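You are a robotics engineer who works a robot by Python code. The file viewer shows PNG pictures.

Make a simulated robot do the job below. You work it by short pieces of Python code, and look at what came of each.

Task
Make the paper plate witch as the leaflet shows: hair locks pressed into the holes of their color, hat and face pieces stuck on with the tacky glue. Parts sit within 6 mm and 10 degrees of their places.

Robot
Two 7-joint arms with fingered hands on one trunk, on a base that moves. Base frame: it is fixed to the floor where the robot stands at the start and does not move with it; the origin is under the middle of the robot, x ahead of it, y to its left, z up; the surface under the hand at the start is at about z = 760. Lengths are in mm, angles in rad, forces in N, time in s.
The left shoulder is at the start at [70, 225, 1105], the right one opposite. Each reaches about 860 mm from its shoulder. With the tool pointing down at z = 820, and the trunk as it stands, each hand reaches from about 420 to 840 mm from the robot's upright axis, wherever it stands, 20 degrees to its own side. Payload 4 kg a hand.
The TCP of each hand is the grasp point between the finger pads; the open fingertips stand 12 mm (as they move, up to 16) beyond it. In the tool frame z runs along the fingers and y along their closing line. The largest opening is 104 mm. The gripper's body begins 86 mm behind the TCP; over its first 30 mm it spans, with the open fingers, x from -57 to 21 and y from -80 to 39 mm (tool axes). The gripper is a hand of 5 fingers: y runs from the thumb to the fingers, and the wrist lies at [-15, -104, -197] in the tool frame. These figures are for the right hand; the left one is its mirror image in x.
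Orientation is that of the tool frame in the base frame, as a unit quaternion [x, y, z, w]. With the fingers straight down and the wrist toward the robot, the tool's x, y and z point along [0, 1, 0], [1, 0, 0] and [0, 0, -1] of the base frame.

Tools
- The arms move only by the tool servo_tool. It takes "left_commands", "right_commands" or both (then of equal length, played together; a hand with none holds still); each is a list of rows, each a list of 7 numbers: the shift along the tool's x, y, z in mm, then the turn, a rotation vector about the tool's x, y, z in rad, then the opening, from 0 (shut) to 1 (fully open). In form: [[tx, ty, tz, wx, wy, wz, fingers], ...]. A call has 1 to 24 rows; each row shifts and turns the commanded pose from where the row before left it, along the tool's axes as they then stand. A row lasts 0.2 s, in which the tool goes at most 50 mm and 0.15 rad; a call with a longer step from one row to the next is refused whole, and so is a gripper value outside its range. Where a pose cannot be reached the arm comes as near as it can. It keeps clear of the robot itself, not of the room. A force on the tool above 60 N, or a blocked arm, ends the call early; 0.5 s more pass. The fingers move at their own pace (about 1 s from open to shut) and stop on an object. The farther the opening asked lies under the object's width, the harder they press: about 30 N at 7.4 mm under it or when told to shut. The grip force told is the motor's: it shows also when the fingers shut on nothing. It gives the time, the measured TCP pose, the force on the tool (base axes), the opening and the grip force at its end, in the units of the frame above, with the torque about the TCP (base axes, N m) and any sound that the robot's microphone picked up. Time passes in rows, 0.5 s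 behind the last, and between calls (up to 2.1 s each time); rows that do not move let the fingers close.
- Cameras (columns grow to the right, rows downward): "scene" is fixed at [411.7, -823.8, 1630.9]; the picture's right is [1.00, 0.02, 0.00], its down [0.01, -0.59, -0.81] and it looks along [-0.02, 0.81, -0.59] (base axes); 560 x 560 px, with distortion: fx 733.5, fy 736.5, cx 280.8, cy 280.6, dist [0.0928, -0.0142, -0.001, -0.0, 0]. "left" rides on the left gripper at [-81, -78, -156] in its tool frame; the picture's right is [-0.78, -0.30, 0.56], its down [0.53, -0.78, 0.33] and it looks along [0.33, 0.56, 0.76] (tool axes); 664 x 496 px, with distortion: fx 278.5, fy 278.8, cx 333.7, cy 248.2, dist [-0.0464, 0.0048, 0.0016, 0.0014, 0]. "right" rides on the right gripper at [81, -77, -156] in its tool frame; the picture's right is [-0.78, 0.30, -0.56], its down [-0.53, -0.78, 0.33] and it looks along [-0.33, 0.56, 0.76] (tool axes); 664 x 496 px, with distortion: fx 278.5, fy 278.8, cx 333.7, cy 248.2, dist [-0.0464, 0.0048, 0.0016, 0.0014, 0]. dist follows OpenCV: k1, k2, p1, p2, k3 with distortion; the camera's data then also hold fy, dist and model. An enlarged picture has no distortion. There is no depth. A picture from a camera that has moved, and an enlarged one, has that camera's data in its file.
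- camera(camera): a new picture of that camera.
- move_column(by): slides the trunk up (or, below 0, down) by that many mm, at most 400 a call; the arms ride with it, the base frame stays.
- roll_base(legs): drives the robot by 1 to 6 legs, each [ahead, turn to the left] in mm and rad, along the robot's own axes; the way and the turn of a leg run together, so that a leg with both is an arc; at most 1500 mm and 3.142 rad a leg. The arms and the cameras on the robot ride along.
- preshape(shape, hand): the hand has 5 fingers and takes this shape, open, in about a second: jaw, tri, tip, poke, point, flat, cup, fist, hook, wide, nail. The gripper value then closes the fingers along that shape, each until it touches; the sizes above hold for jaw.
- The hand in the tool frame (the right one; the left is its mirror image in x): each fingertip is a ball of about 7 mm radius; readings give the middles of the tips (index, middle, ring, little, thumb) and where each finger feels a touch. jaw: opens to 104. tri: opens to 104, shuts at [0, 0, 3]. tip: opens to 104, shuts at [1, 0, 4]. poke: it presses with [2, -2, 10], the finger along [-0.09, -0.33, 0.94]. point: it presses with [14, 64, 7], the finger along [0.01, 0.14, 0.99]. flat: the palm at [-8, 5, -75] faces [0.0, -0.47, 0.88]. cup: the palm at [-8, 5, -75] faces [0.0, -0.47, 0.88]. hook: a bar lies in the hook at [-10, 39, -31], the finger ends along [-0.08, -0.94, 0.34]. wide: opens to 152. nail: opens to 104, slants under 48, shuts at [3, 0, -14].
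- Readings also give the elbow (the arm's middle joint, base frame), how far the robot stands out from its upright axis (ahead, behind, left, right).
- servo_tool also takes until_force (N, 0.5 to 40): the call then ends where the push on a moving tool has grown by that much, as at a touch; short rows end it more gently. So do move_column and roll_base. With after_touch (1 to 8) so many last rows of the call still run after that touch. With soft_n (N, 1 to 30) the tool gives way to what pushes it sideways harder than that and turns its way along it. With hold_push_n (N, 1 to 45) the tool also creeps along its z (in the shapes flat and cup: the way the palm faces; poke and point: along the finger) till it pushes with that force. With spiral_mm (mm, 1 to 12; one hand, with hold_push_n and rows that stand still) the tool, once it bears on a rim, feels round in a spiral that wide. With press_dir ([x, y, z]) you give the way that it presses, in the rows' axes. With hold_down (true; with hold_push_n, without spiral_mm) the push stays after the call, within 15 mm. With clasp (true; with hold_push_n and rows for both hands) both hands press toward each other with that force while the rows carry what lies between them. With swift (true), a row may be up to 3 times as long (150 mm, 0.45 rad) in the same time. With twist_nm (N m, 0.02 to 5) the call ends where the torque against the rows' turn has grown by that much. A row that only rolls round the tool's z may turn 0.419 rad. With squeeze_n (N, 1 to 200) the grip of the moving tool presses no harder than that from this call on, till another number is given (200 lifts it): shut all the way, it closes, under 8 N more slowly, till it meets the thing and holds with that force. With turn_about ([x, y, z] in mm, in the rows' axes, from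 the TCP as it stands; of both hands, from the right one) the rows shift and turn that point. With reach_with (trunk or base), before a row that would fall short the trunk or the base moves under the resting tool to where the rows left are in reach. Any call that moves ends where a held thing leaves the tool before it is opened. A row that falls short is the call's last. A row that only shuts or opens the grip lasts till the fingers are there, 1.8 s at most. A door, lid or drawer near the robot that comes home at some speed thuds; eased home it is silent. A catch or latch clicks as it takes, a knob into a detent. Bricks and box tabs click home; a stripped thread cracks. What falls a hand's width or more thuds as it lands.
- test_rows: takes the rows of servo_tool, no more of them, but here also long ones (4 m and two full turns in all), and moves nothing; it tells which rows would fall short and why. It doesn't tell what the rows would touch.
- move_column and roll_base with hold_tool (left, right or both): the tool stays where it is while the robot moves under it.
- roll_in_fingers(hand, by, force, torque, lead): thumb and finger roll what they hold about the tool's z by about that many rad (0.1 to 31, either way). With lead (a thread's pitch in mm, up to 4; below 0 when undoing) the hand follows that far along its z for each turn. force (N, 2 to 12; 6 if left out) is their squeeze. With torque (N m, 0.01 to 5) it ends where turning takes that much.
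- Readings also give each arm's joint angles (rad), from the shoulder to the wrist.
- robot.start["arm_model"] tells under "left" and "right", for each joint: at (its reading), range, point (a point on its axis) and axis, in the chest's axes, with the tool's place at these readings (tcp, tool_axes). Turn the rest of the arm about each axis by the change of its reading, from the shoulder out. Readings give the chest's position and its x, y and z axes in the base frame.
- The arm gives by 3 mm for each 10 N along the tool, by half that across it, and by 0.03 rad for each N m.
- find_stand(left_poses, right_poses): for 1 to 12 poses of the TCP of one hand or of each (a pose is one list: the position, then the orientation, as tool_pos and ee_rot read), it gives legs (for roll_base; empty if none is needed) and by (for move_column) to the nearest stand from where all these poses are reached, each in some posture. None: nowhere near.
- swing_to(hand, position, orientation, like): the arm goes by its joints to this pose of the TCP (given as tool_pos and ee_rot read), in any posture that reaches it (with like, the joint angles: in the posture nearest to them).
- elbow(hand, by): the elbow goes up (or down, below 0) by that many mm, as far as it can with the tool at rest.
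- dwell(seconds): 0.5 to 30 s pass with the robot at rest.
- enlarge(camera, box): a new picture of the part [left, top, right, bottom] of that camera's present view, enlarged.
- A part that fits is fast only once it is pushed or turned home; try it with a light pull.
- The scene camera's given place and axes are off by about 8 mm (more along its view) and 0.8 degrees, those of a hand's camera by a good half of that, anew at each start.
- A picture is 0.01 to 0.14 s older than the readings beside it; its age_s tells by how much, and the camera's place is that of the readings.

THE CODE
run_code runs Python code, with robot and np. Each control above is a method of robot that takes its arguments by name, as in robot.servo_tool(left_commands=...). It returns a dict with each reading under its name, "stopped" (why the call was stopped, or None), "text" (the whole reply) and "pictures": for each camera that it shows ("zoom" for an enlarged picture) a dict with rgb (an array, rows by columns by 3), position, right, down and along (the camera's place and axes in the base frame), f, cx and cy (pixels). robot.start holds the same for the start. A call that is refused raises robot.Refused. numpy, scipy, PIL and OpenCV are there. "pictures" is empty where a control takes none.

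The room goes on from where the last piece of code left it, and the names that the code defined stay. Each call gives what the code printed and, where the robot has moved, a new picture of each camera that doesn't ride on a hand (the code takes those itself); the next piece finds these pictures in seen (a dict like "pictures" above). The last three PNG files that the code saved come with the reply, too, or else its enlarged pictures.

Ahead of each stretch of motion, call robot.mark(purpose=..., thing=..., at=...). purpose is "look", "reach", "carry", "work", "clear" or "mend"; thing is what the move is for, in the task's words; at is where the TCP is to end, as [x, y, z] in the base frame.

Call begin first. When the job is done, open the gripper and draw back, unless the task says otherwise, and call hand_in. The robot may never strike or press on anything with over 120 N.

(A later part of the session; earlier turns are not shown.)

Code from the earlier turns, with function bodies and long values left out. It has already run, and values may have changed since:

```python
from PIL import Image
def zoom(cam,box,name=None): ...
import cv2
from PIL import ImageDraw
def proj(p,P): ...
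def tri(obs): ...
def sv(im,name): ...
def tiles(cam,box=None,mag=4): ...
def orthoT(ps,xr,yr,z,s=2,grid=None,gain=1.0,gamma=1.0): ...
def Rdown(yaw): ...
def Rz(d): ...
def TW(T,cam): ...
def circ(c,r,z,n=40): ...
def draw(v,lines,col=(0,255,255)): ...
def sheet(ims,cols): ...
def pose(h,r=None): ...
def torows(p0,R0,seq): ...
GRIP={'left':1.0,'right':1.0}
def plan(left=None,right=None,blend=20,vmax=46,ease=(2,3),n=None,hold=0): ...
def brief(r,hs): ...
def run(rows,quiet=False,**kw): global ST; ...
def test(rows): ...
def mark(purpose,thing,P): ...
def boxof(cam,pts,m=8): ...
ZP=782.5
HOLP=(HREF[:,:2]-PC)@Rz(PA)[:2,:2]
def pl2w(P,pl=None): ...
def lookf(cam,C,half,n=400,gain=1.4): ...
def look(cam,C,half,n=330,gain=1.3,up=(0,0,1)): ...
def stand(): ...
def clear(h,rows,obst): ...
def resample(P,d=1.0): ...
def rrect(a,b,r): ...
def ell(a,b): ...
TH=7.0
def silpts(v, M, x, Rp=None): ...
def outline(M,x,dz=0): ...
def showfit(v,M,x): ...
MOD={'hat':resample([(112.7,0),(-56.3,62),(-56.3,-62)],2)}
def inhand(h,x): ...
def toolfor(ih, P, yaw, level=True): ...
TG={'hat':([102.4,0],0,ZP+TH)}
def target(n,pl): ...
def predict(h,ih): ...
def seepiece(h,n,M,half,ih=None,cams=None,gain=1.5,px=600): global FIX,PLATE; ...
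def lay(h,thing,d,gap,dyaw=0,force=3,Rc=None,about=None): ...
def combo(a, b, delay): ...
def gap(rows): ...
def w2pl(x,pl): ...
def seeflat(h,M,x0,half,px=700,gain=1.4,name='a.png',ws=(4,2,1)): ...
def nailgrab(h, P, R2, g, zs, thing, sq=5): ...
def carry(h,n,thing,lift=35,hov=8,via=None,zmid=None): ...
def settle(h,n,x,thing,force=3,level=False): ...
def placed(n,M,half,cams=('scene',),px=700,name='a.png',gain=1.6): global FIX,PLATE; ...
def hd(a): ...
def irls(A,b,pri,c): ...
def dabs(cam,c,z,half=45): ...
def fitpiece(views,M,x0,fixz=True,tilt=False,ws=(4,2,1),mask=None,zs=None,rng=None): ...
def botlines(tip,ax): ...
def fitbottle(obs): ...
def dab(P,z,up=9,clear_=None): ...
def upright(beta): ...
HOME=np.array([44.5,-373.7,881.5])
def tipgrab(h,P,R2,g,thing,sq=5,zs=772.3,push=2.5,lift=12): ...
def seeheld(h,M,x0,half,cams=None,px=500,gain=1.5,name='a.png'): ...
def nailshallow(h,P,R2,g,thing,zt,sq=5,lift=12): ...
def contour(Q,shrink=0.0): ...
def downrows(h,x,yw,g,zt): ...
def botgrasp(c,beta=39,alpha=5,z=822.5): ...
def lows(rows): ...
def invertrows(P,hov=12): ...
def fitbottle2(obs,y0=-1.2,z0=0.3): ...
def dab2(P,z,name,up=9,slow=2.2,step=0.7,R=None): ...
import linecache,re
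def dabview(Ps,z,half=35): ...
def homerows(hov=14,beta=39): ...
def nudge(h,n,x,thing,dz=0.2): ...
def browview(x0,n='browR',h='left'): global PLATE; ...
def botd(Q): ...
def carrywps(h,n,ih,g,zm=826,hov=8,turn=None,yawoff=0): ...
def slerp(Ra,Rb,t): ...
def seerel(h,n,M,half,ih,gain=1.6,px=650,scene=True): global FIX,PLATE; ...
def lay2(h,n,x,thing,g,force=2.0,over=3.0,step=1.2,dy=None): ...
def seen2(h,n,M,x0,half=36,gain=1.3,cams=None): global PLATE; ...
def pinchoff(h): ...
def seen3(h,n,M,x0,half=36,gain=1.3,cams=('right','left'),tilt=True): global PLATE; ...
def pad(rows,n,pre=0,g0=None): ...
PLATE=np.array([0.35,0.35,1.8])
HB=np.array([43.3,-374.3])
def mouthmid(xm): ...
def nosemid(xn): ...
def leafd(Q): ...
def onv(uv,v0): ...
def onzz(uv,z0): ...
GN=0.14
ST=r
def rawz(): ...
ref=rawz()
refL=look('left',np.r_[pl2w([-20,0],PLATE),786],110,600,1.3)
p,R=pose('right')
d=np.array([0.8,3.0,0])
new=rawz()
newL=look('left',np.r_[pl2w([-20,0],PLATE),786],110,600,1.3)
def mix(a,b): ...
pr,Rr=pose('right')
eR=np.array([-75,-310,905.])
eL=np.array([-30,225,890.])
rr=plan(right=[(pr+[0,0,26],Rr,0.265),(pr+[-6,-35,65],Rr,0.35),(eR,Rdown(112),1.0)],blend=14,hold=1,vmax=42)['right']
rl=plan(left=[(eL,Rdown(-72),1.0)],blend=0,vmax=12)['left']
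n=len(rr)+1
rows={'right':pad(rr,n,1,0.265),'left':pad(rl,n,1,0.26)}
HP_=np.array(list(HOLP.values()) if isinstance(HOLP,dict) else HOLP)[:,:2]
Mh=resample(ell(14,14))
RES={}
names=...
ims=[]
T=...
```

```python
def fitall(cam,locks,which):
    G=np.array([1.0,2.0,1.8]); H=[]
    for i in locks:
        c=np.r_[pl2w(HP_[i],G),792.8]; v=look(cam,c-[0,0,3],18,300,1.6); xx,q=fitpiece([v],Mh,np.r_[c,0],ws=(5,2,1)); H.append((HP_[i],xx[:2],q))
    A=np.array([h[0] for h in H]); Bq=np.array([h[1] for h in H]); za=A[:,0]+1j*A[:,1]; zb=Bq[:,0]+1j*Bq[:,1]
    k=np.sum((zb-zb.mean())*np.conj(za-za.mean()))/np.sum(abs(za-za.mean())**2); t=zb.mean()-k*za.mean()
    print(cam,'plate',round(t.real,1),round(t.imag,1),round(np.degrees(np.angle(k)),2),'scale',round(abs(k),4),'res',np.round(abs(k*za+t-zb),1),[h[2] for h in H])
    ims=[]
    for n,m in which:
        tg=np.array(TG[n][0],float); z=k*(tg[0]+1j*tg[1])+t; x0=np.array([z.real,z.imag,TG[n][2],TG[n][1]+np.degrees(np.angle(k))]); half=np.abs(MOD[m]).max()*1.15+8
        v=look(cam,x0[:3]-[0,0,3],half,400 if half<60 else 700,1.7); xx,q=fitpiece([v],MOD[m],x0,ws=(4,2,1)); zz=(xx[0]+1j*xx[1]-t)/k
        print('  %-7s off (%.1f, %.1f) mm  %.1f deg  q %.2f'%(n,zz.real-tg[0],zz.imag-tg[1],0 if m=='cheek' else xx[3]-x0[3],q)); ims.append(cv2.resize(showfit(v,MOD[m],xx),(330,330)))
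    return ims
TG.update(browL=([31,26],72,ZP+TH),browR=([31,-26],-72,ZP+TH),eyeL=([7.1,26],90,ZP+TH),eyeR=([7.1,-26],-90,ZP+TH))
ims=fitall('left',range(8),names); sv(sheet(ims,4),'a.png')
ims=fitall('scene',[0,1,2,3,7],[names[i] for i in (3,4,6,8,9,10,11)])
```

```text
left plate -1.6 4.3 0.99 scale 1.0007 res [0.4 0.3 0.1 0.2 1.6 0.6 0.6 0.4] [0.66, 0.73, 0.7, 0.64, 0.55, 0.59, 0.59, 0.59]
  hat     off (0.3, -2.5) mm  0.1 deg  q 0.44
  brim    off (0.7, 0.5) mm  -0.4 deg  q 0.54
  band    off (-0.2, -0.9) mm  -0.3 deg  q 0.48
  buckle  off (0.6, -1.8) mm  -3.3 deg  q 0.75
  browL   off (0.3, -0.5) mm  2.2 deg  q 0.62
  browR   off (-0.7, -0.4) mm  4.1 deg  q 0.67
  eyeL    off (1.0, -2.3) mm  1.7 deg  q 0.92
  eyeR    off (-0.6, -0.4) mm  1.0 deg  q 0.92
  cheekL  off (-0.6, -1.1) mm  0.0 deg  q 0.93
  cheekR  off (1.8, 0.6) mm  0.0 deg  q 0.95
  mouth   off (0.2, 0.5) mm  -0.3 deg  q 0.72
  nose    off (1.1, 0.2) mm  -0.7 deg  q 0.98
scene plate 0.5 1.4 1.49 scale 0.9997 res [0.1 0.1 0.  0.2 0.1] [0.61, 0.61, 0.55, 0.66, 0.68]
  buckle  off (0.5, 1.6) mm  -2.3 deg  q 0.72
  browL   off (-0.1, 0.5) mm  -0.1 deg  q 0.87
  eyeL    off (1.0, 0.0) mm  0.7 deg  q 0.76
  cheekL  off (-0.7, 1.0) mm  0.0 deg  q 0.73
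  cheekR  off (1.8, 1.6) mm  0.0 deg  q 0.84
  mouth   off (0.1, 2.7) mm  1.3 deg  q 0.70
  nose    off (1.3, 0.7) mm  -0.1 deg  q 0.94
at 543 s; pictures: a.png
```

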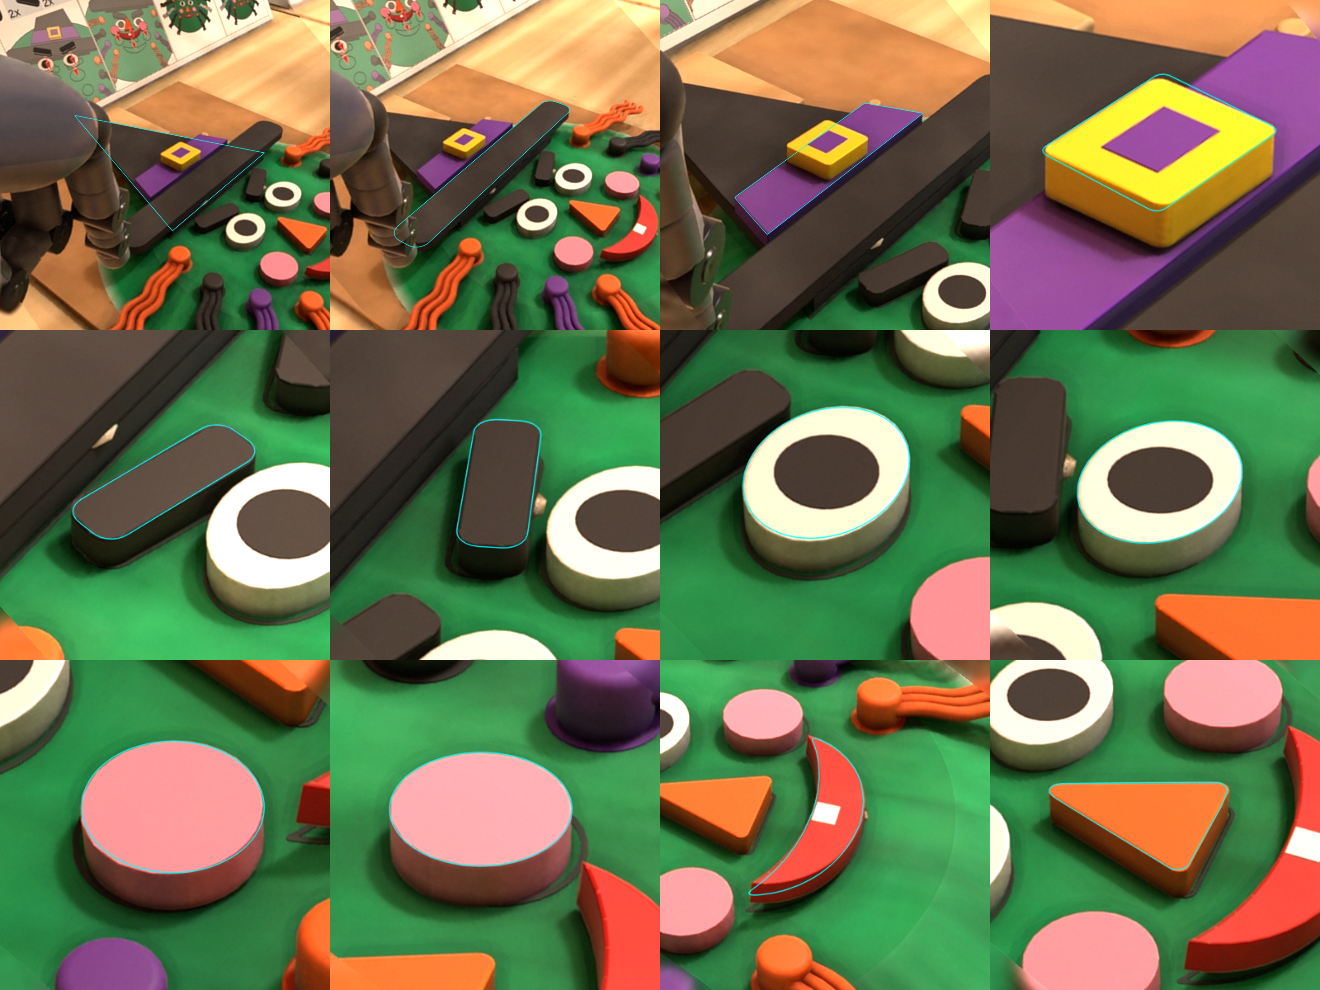

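```python
G=np.array([0.5,1.4,1.49])
# shift of the left camera so that its lock heads fall on the scene camera's
dL=np.array([0.5+1.6,1.4-4.3,0])
def fixL(p):
    q=dict(p); Rc=Rz(0.5); q['position']=Rc@(np.array(p['position'])-[-1.6,4.3,0])+[0.5,1.4,0]
    for k_ in ('right','down','along'): q[k_]=Rc@np.array(p[k_])
    return q
FIX={'scene':lambda p:p,'left':fixL}; ims=[]
for n,m in [('mouth','mouth'),('eyeL','eye'),('cheekL','cheek'),('nose','nose'),('buckle','buckle')]:
    P,yw=target(n,G); V=[lookf(c,P-[0,0,3],np.abs(MOD[m]).max()*1.15+8,650,1.5) for c in ('left','scene')]
    xx,q=fitpiece(V,MOD[m],np.r_[P,yw,0,0],False,True,zs=0.1); print(n,(xx-np.r_[P,yw,0,0]).round(1),q)
    if n=='mouth': ims=[draw(v,[outline(MOD[m],xx)]) for v in V]
sv(sheet(ims,2),'a.png')
v=look('scene',np.r_[HB,825],80,500,1.4); z=zoom('scene',[110,150,560,560])
sv(np.hstack([draw(v,botlines(HOME,np.array([0.001,0,1.]))),cv2.resize(z['rgb'],(549,500))]),'b.png')
```

```text
mouth [-0.4  1.4  1.4  1.2 -0.2  0.7] 0.68
eyeL [ 0.5 -1.   0.8  0.7  2.4 -0.5] 0.97
cheekL [-0.8  0.1  1.  -2.2  2.6 -2. ] 0.89
nose [ 1.1  0.4  0.2 -0.3 -0.1  1.8] 0.96
buckle [-0.3 -0.4  1.4 -0.7  1.2  2.9] 1.0
at 543 s; pictures: a.png, b.png
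```

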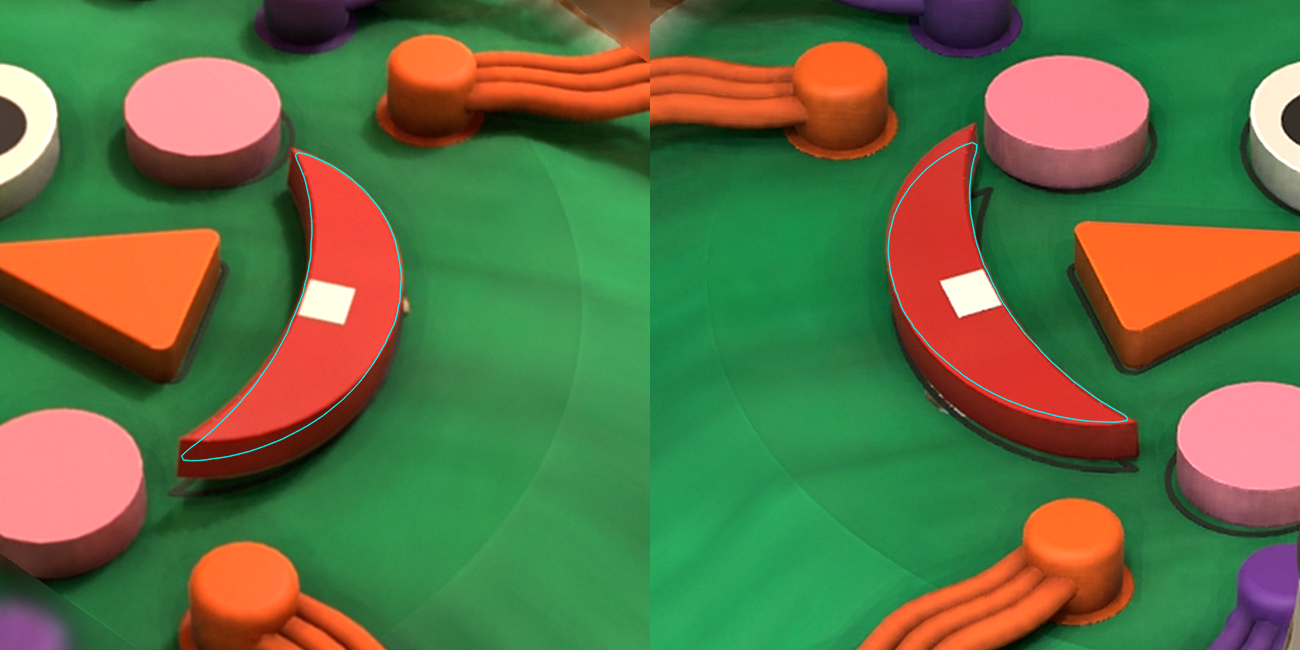

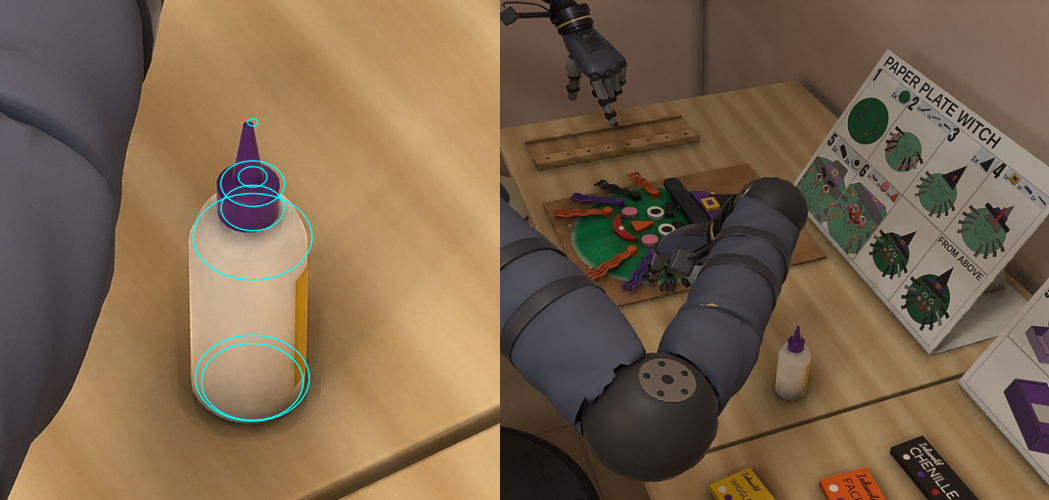

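```python
P,yw=target('mouth',G); V=[lookf(c,P-[0,0,3],np.abs(MOD['mouth']).max()*1.15+8,650,1.5) for c in ('left','scene')]
pts={'left tip top':([180,440],[325,124]),'right tip top':([292,149],[487,422]),'outline left tip':([168,494],[342,187]),'tooth a':([311,279],[352,308]),'tooth b':([355,287],[309,318]),'tooth c':([345,325],[290,280]),'tooth d':([300,316],[333,269]),'nose corner L':([166,349],[428,223]),'nose corner R':([218,231],[484,333])}
for k_,(a,b) in pts.items():
    X_,e=tri([(V[0],a),(V[1],b)]); print(k_,w2pl(np.r_[X_,0],G)[:2].round(1),round(X_[2]-ZP,1),round(e[0],2))
```

```text
left tip top [-44.8  34.7] 12.3 0.01
right tip top [-42.4 -32.4] 7.9 0.12
outline left tip [-42.4  34. ] 0.6 0.05
tooth a [-52.8  -3.5] 9.1 0.03
tooth b [-59.3  -3.6] 8.9 0.03
tooth c [-59.7   4.8] 9.4 0.2
tooth d [-53.2   4.9] 9.7 0.21
nose corner L [-36.1  13.7] 7.5 0.26
nose corner R [-36.3 -12.4] 7.2 0.23
at 543 s; pictures: 1791_zoom.png, 1793_zoom.png
```

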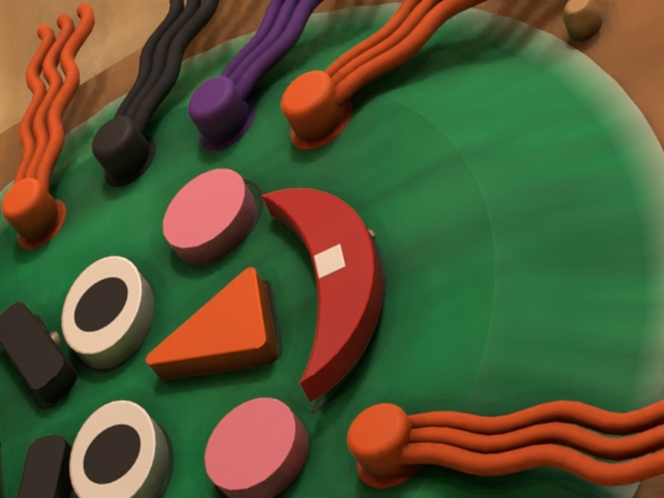

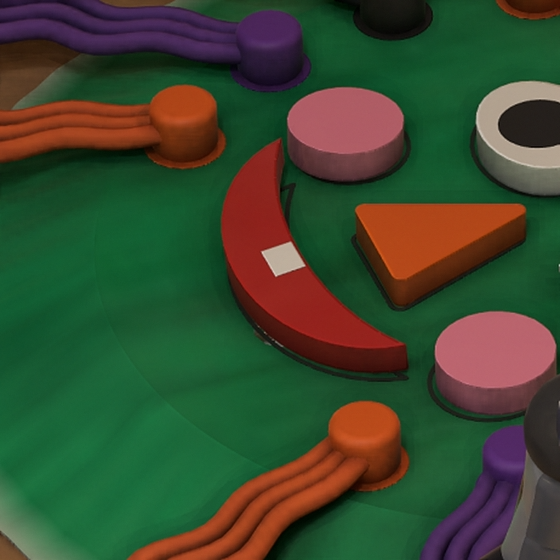

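```python
PLATE=G.copy(); Pp=pl2w([-56.8,15],G); Rp=Rdown(-32); tp=np.r_[Pp,ZP+10-6.3+7]-Rp@np.array([-3.4,-1.3,0])
pl,Rl=pose('left')
rows=plan(left=[(tp+[3,25,38],Rz(-4)@Rp,0.0),(tp,Rp,0.0)],blend=14,vmax=26,hold=2); print(len(rows['left'])); test(rows)
for r_ in rows['left']: r_[6]=0.0
rows['left'][0][:6]=[v*1.0 for v in rows['left'][0][:6]]
mark('mend','mouth (press its raised side flat)',tp); r=run(rows,squeeze_n=8); print(r['left_fingertips'])
p,R=pose('left'); c=p+R@np.array([-3.4,-1.3,-6.3])
V=[look(cn_,np.r_[Pp,792],40,650,1.4) for cn_ in ('left','scene')]
sv(sheet([draw(v,[circ(c[:2],2,c[2]),circ(c[:2],2,792.5),circ(Pp,1,792.5)]) for v in V],2),'a.png'); print(c.round(1),Pp)
```

```text
14
test: every row is in reach
left fingertips at the last pose, as now bent (base frame): [[342.0, 247.0, 790.0], [282.0, 266.0, 839.0], [281.0, 282.0, 847.0], [282.0, 293.0, 854.0], [225.0, 265.0, 792.0]]
t 546.1 left [-55.   15.2 793.3] yaw -32.0 z [-0.01  -0.001 -1.   ] F [-0.4 -0.9  0. ] open 13.5 grip 0.0 q [ 0.77  0.98 -1.54  2.31  0.27 -1.01  1.02] elb [-203.  383. 1054.]
   > left_mean force: [-0.12, -0.05, 0.22]
   > right_mean force: [-0.04, 0.04, 0.08]
   > left joints allow a turn about the tool's z of: [4.538, -1.047]
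[[-3.1, 10.5, -12.7], [8.9, -3.7, -47.5], [25.2, -6.5, -55.4], [36.6, -7.9, -61.6], [-2.9, -17.0, -14.9]]
[-57.9  13.  799.6] [-56.67083182  14.91798761]
at 546 s; pictures: scene, a.png
```

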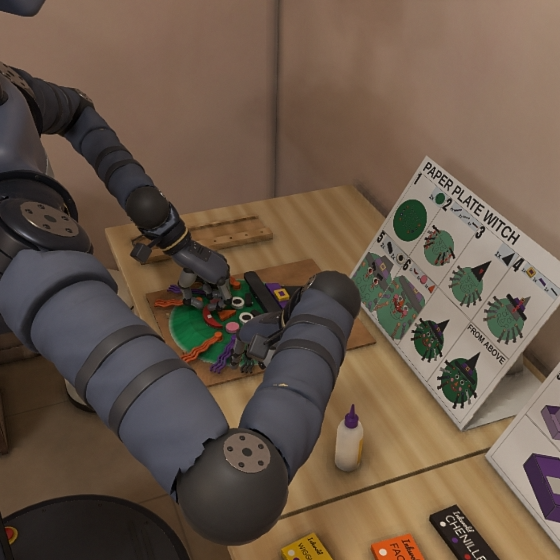

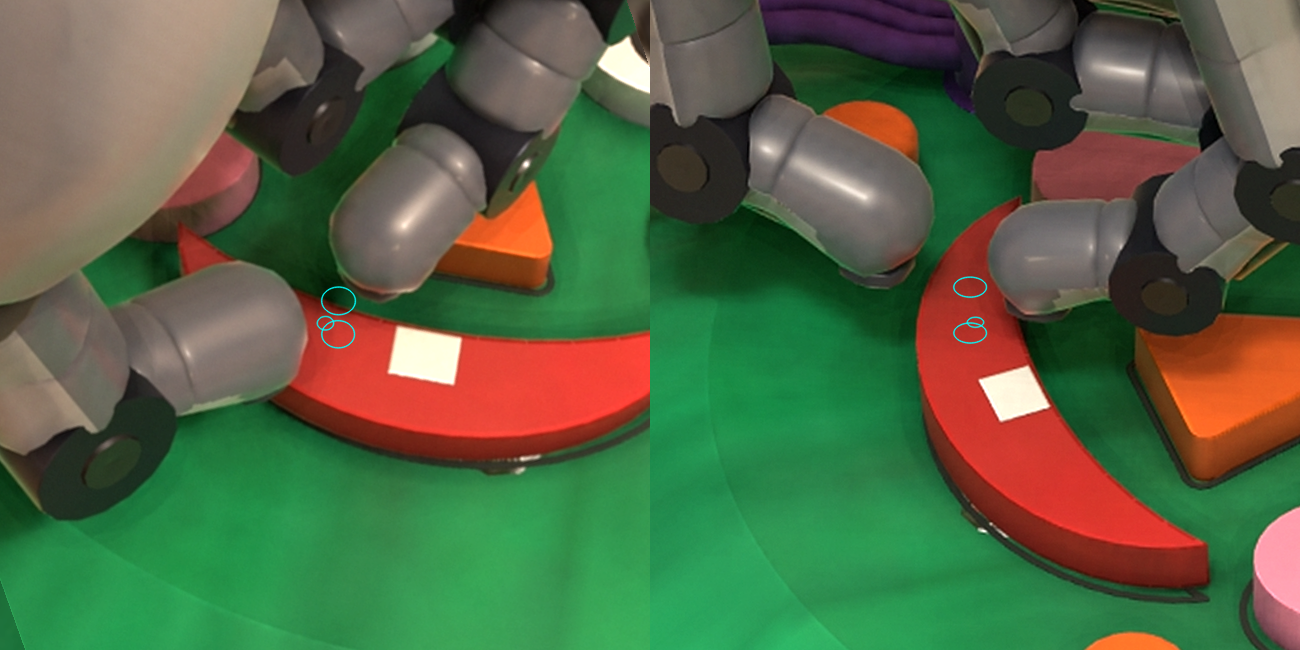

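```python
p,R=pose('left'); c=p+R@np.array([-3.4,-1.3,-6.3])
V=[look(cn_,np.r_[Pp,792],45,650,1.4) for cn_ in ('left','scene')]
sv(sheet([draw(v,[circ(c[:2],2,c[2]),circ(c[:2],2,792.5),circ(Pp,1,792.5)]) for v in V],2),'a.png'); print(p.round(1),c.round(1),Pp,GRIP,ST['time'],ST['left_opening'])
```

```text
[-55.   15.2 793.3] [-57.9  13.  799.6] [-56.67083182  14.91798761] {'left': 0.0, 'right': 1.0} 546.1 13.5
at 546 s; pictures: a.png
```

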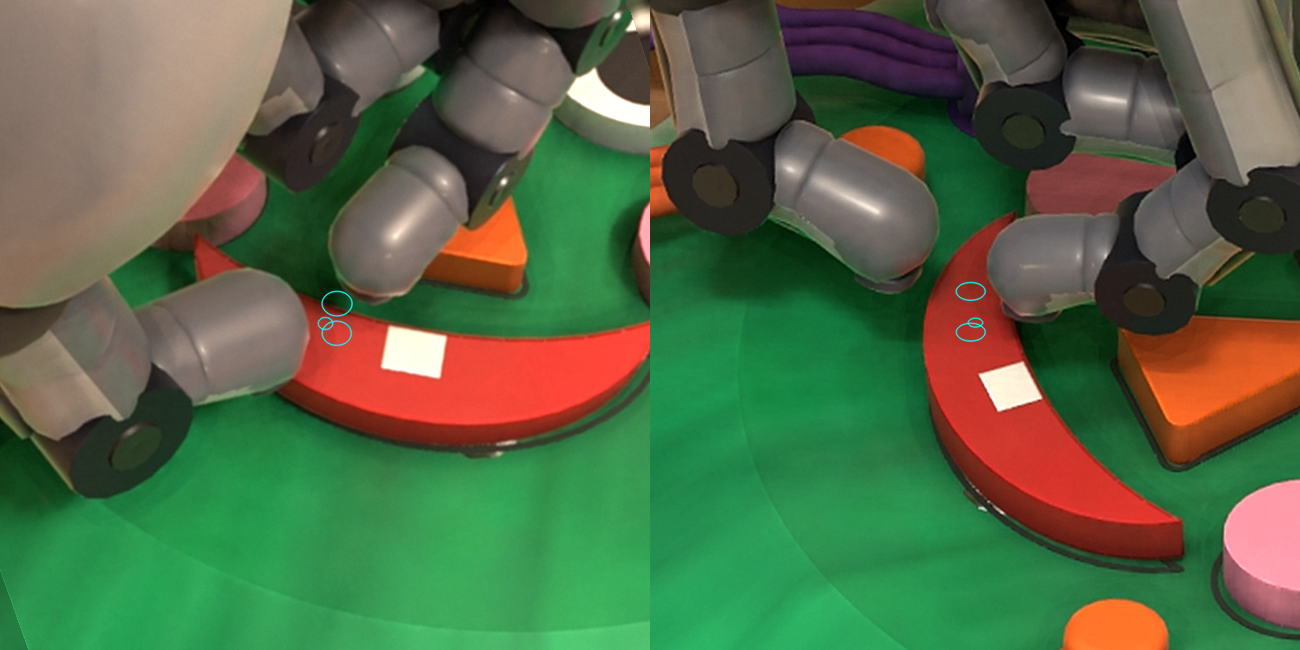

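```python
p,R=pose('left'); Rp=Rdown(-32); b=np.r_[Pp,0]-Rp@np.array([-3.4,-1.3,0]); mark('mend','mouth (press its raised side flat)',b+[0,0,783.2])
r=run({'left':[[0,0,0,0,0,0,0]]},quiet=True); print(r['left_opening'],r['left_fingertips'])
p,R=pose('left'); zs=[791,789]+list(np.arange(788,781,-0.6))
r=run({'left':torows(p,R,[(b+[0,0,z],Rp,0) for z in zs])},until_force=2.0); print(np.round(zs,1))
V=[look(cn_,np.r_[pl2w([-54,5],G),789],48,700,1.4) for cn_ in ('left','scene')]
sv(sheet([v['rgb'] for v in V],2),'a.png')
```

```text
0.0 [[-4.8, 5.2, -12.0], [8.9, -3.7, -47.5], [25.2, -6.5, -55.4], [36.6, -7.9, -61.6], [-2.2, -6.4, -14.9]]
STOPPED stopped in row 10 (left hand): the force on the tool changed by as much as was asked; the commanded pose now lies on the row's line, as far along as the tool got
t 549.6 left [-52.5  17.2 783.4] yaw -32.0 z [ 0.003  0.003 -1.   ] F [0.4 0.9 2. ] open 0.0 grip 8.4 q [ 0.75  0.98 -1.54  2.29  0.24 -1.    1.02] elb [-208.  381. 1052.]
   > left joints allow a turn about the tool's z of: [4.538, -1.745]
   > stopped in row 10 (left hand): the force on the tool changed by as much as was asked; the commanded pose now lies on the row's line, as far along as the tool got
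[791.  789.  788.  787.4 786.8 786.2 785.6 785.  784.4 783.8 783.2 782.6
 782.  781.4]
at 550 s; pictures: scene, a.png
```

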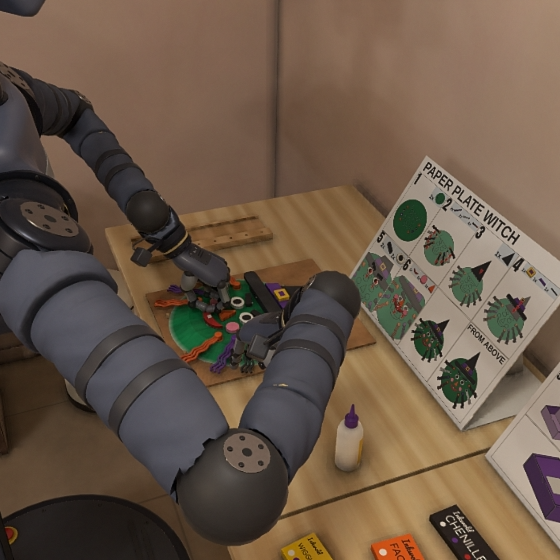

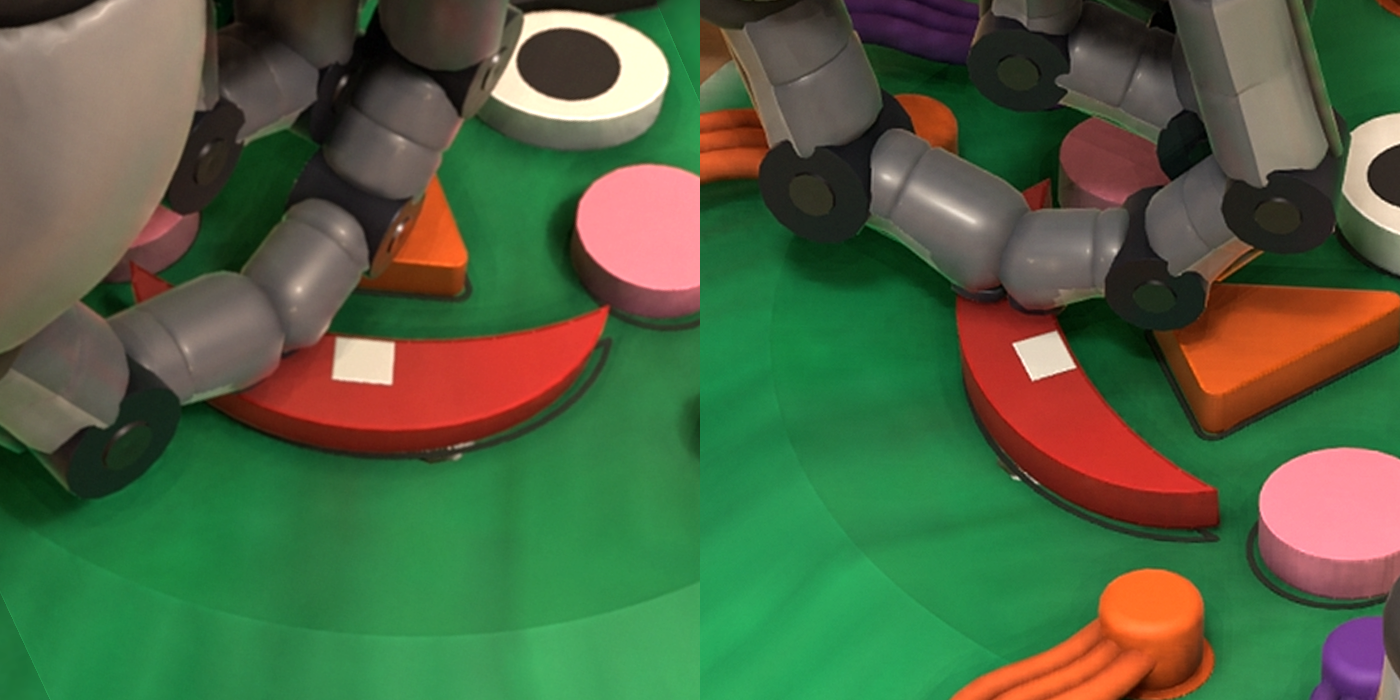

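```python
pts={'left tip top':([132,261],[349,180]),'right tip top':([609,305],[517,489]),'outline right tip':([611,339],[520,540]),'tooth up L':([336,337],[357,332]),'tooth up R':([394,340],[375,365]),'tooth low R':([393,385],[331,381]),'tooth low L':([332,378],[313,346]),'nose corner R':([466,262],[511,395])}
for k_,(a,b_) in pts.items():
    X_,e=tri([(V[0],a),(V[1],b_)]); print(k_,w2pl(np.r_[X_,0],G)[:2].round(1),round(X_[2]-ZP,1),round(e[0],2))
# fixed scene camera only: compare with the picture before the press
P,yw=target('mouth',G); vs_=look('scene',P-[0,0,3],np.abs(MOD['mouth']).max()*1.15+8,650,1.5)
im=Image.fromarray(vs_['rgb']); d=ImageDraw.Draw(im)
for q in [(325,124),(487,422),(342,187),(352,308),(309,318),(290,280),(333,269),(484,333)]: d.ellipse([q[0]-3,q[1]-3,q[0]+3,q[1]+3],outline=(0,255,255))
sv(np.array(im.resize((1000,1000))),'a.png'); print([l for l in ST['text'].split('\n') if 'touch' in l or 'heard' in l])
```

```text
left tip top [-44.2  36.8] 10.2 0.26
right tip top [-41.9 -30.4] 6.0 0.33
outline right tip [-41.9 -31.9] -1.7 0.42
tooth up L [-52.5   7.1] 7.5 0.21
tooth up R [-52.4  -0.9] 7.8 0.17
tooth low R [-59.   -1.3] 6.7 0.31
tooth low L [-58.8   7. ] 6.7 0.16
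nose corner R [-35.8 -10. ] 5.4 0.19
[]
at 550 s; pictures: a.png
```

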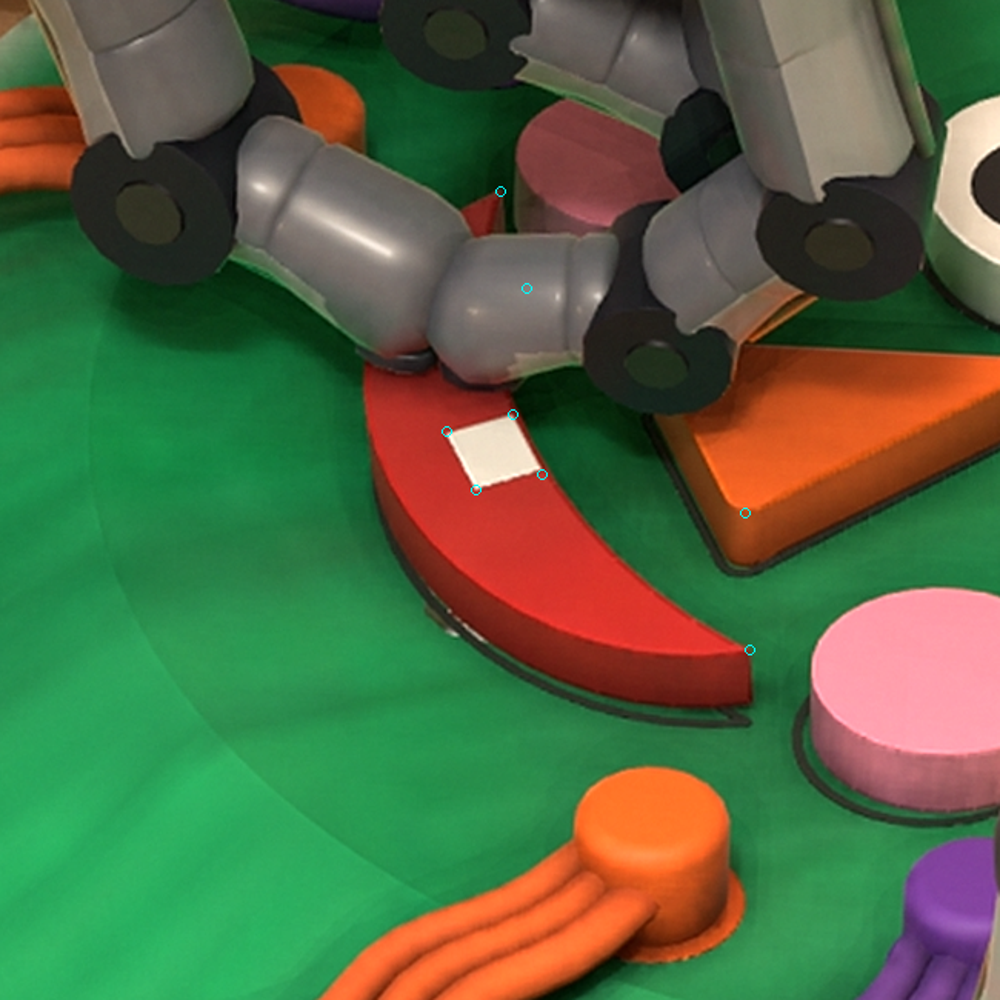

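```python
pl,Rl=pose('left'); eL=np.array([-30,225,890.])
rl=plan(left=[(pl+[0,0,28],Rl,0.0),(pl+[3,30,65],Rz(-5)@Rl,0.3),(eL,Rdown(-72),1.0)],blend=14,hold=2,vmax=36)['left']; test({'left':rl})
mark('clear','mouth; left hand draws back',eL); r=run({'left':rl})
r=robot.dwell(seconds=30); r=robot.dwell(seconds=20); ST=r; brief(r,['left','right'])
ims=fitall('left',range(8),names)
p_,b=boxof('left',circ((30,0),190,ZP),2); T=TW(tiles('left',b,3),'left')+[p_]
sv(orthoT(T,(-150,240),(-180,180),ZP+7,2.5,gain=1.3),'a.png')
```

```text
test: every row is in reach
left fingertips at the last pose, as now bent (base frame): [[222.0, 453.0, 905.0], [228.0, 465.0, 950.0], [239.0, 478.0, 956.0], [247.0, 487.0, 962.0], [217.0, 462.0, 906.0]]
t 552.3 left [-29.1 226.  891.6] yaw -72.0 z [ 0.004 -0.    -1.   ] F [-0.5  0.6  0.6] open 97.8 grip 0.0 q [ 1.11  1.55 -1.45  2.    2.   -0.86 -1.07] elb [-322.  447. 1187.]
   > left_mean force: [0.34, 0.01, 0.15]
   > right_mean force: [-0.09, 0.09, 0.13]
   > left joints allow a turn about the tool's z of: [2.793, -3.142]
t 602.7 left [-29.1 225.9 891.5] yaw -71.9 z [ 0.004 -0.    -1.   ] F [ 0.3 -0.2  0. ] open 96.4 grip 0.1 q [ 1.11  1.55 -1.45  2.    2.   -0.86 -1.07] elb [-322.  447. 1187.]
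t 602.7 right [ -74.1 -308.7  906.2] yaw 112.1 z [ 0.002 -0.002 -1.   ] F [ 0.4 -0.9  0.9] open 103.5 grip 0.1 q [ 1.    1.2  -1.23  2.14  1.88 -1.22 -1.17] elb [-227. -629. 1128.]
   > left_mean force: [-0.01, -0.03, -0.02]
   > right_mean force: [-0.01, 0.08, -0.01]
left plate -0.1 5.0 1.4 scale 0.9974 res [0.4 0.3 0.1 0.2 1.6 0.5 0.6 0.4] [0.64, 0.73, 0.66, 0.7, 0.57, 0.59, 0.59, 0.57]
  hat     off (0.4, -2.6) mm  0.4 deg  q 0.39
  brim    off (0.6, 0.7) mm  -0.4 deg  q 0.51
  band    off (-0.3, -1.0) mm  -0.3 deg  q 0.48
  buckle  off (0.6, -1.9) mm  -3.3 deg  q 0.72
  browL   off (0.3, -0.4) mm  1.9 deg  q 0.67
  browR   off (-0.7, -0.3) mm  3.9 deg  q 0.82
  eyeL    off (1.0, -2.4) mm  1.6 deg  q 0.82
  eyeR    off (-0.6, -0.4) mm  0.7 deg  q 0.91
  cheekL  off (-0.6, -1.0) mm  0.0 deg  q 0.92
  cheekR  off (1.8, 0.7) mm  0.0 deg  q 0.95
  mouth   off (0.3, 0.7) mm  -0.7 deg  q 0.70
  nose    off (1.2, 0.1) mm  -0.7 deg  q 0.98
at 616 s; pictures: scene, a.png
```

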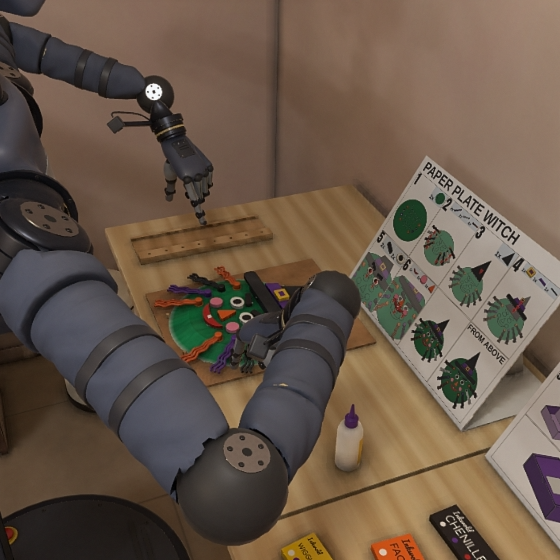

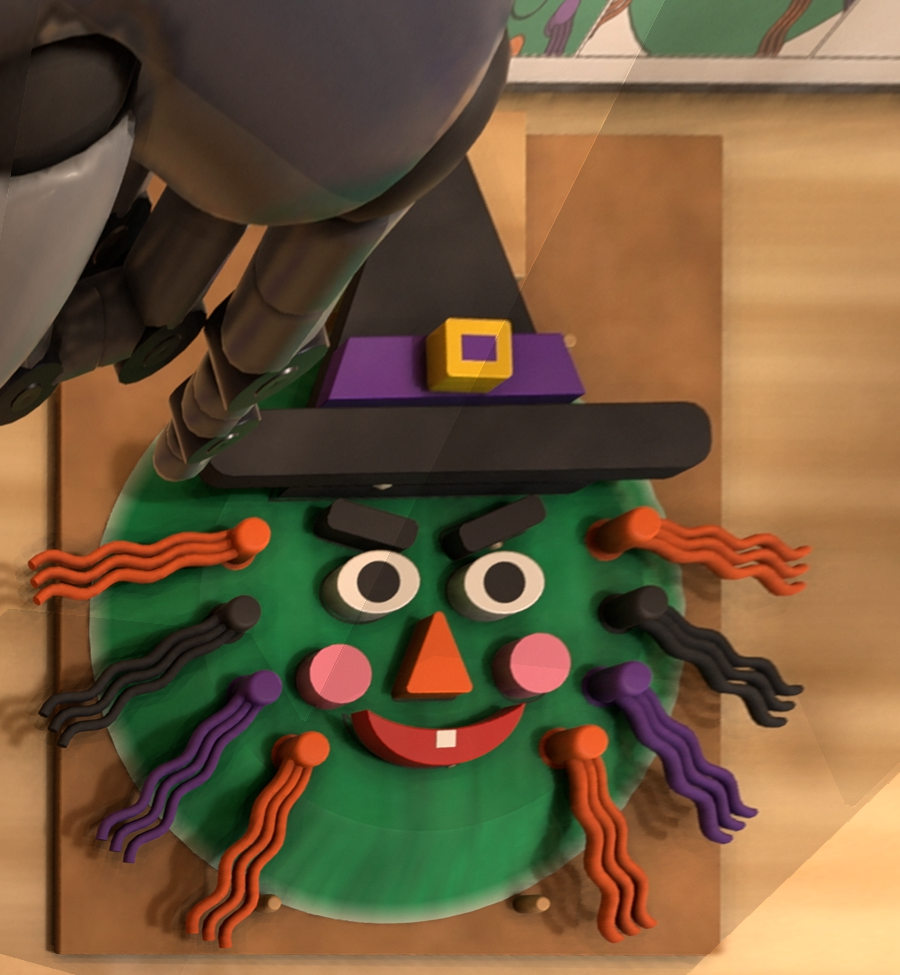

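```python
GL=np.array([-0.1,5.0,1.4]); ims=[]
for i in (4,5,6,7,0,1,2,3):
    c=pl2w(HP_[i],GL); v=look('left',np.r_[c,788],17,400,1.7); ims.append(draw(v,[circ(c,7,792.8),circ(c,7,ZP)]))
sv(sheet(ims,4),'a.png')
```

```text
at 621 s; pictures: a.png
```

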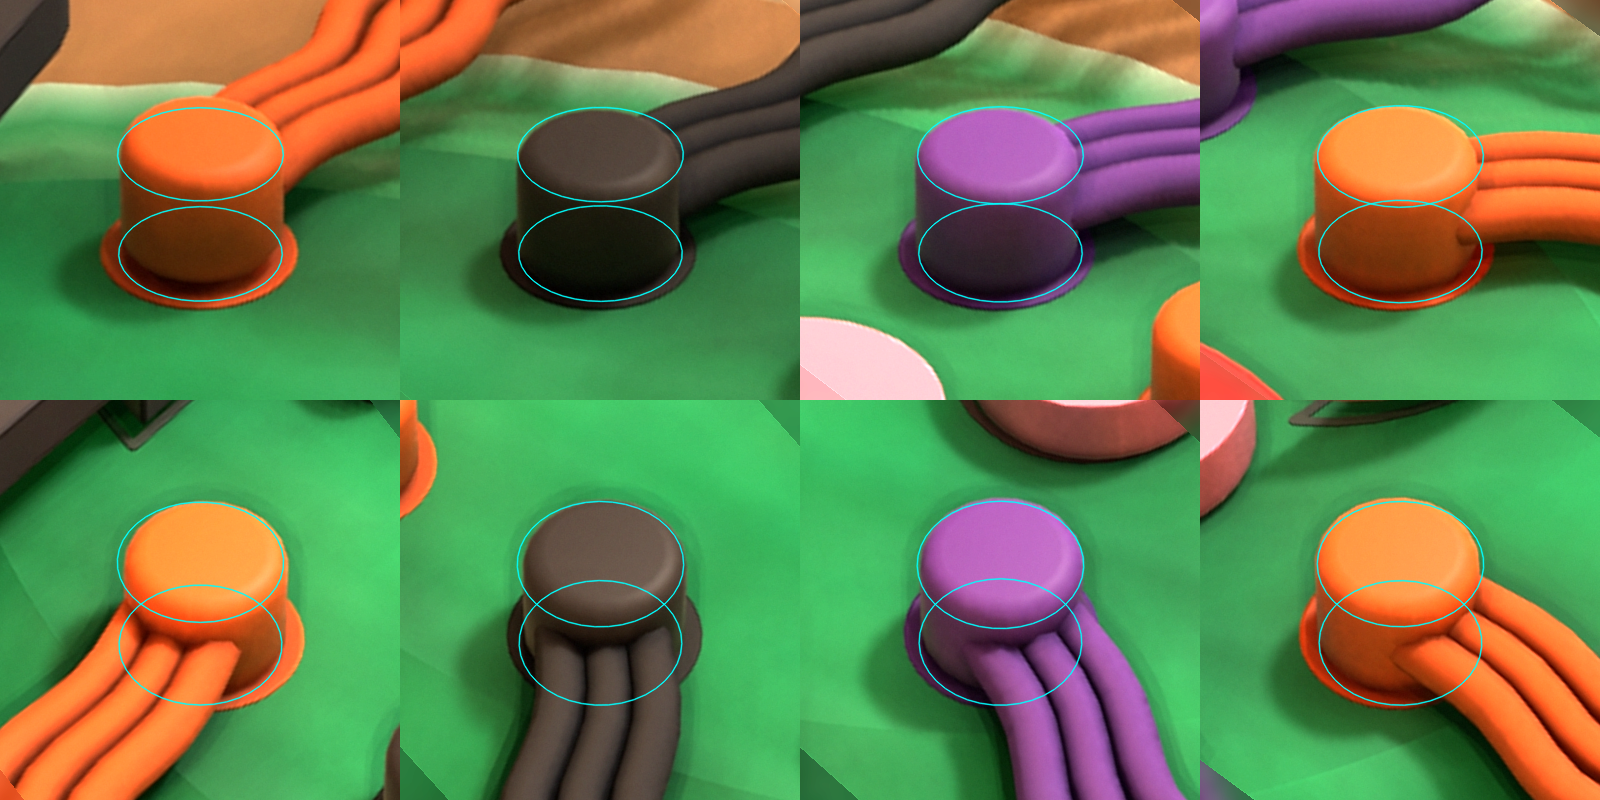

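```python
ks=sorted([k for k in linecache.cache if k.startswith('code')],key=lambda k:int(k[4:]))
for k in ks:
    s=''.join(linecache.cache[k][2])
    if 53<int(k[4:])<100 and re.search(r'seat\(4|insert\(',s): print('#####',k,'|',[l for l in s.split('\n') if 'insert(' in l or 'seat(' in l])
# scene views that I still hold in variables
def walk(o,name,depth=0):
    if isinstance(o,dict):
        if 'rgb' in o and 'position' in o: yield name,o
        elif depth<2:
            for k_,v_ in o.items(): yield from walk(v_,f'{name}[{k_}]',depth+1)
    elif isinstance(o,(list,tuple)) and depth<2:
        for i_,v_ in enumerate(o[:40]): yield from walk(v_,f'{name}[{i_}]',depth+1)
c4=np.r_[pl2w(HP_[4],np.array([1,0,0.5])),788]; found=[]
for nm,o in list(globals().items()):
    if nm.startswith('_'): continue
    for n_,v_ in walk(o,nm):
        try:
            uv=proj(v_,c4[None])[0]; H_,W_=v_['rgb'].shape[:2]; sc=v_['f']/np.linalg.norm(c4-v_['position'])
            if 20<uv[0]<W_-20 and 20<uv[1]<H_-20 and sc>2.5: found.append((n_,round(sc,1)))
        except Exception: pass
print(found)
```

```text
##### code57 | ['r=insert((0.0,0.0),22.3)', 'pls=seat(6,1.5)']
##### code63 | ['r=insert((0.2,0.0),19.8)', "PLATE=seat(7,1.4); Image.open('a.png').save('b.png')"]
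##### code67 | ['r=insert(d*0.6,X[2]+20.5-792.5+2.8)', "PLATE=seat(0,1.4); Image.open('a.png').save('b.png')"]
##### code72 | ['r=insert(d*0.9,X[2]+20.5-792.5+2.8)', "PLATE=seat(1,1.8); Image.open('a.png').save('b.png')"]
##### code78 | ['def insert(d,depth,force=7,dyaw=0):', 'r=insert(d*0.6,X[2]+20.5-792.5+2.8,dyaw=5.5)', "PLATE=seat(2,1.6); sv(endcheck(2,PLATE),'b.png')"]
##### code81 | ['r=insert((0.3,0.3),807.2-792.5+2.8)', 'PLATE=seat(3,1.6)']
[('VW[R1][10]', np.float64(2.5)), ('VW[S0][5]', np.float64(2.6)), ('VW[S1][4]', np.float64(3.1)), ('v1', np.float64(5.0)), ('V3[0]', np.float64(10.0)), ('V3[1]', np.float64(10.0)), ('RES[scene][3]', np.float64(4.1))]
at 621 s; pictures: none, as the robot has not moved
```

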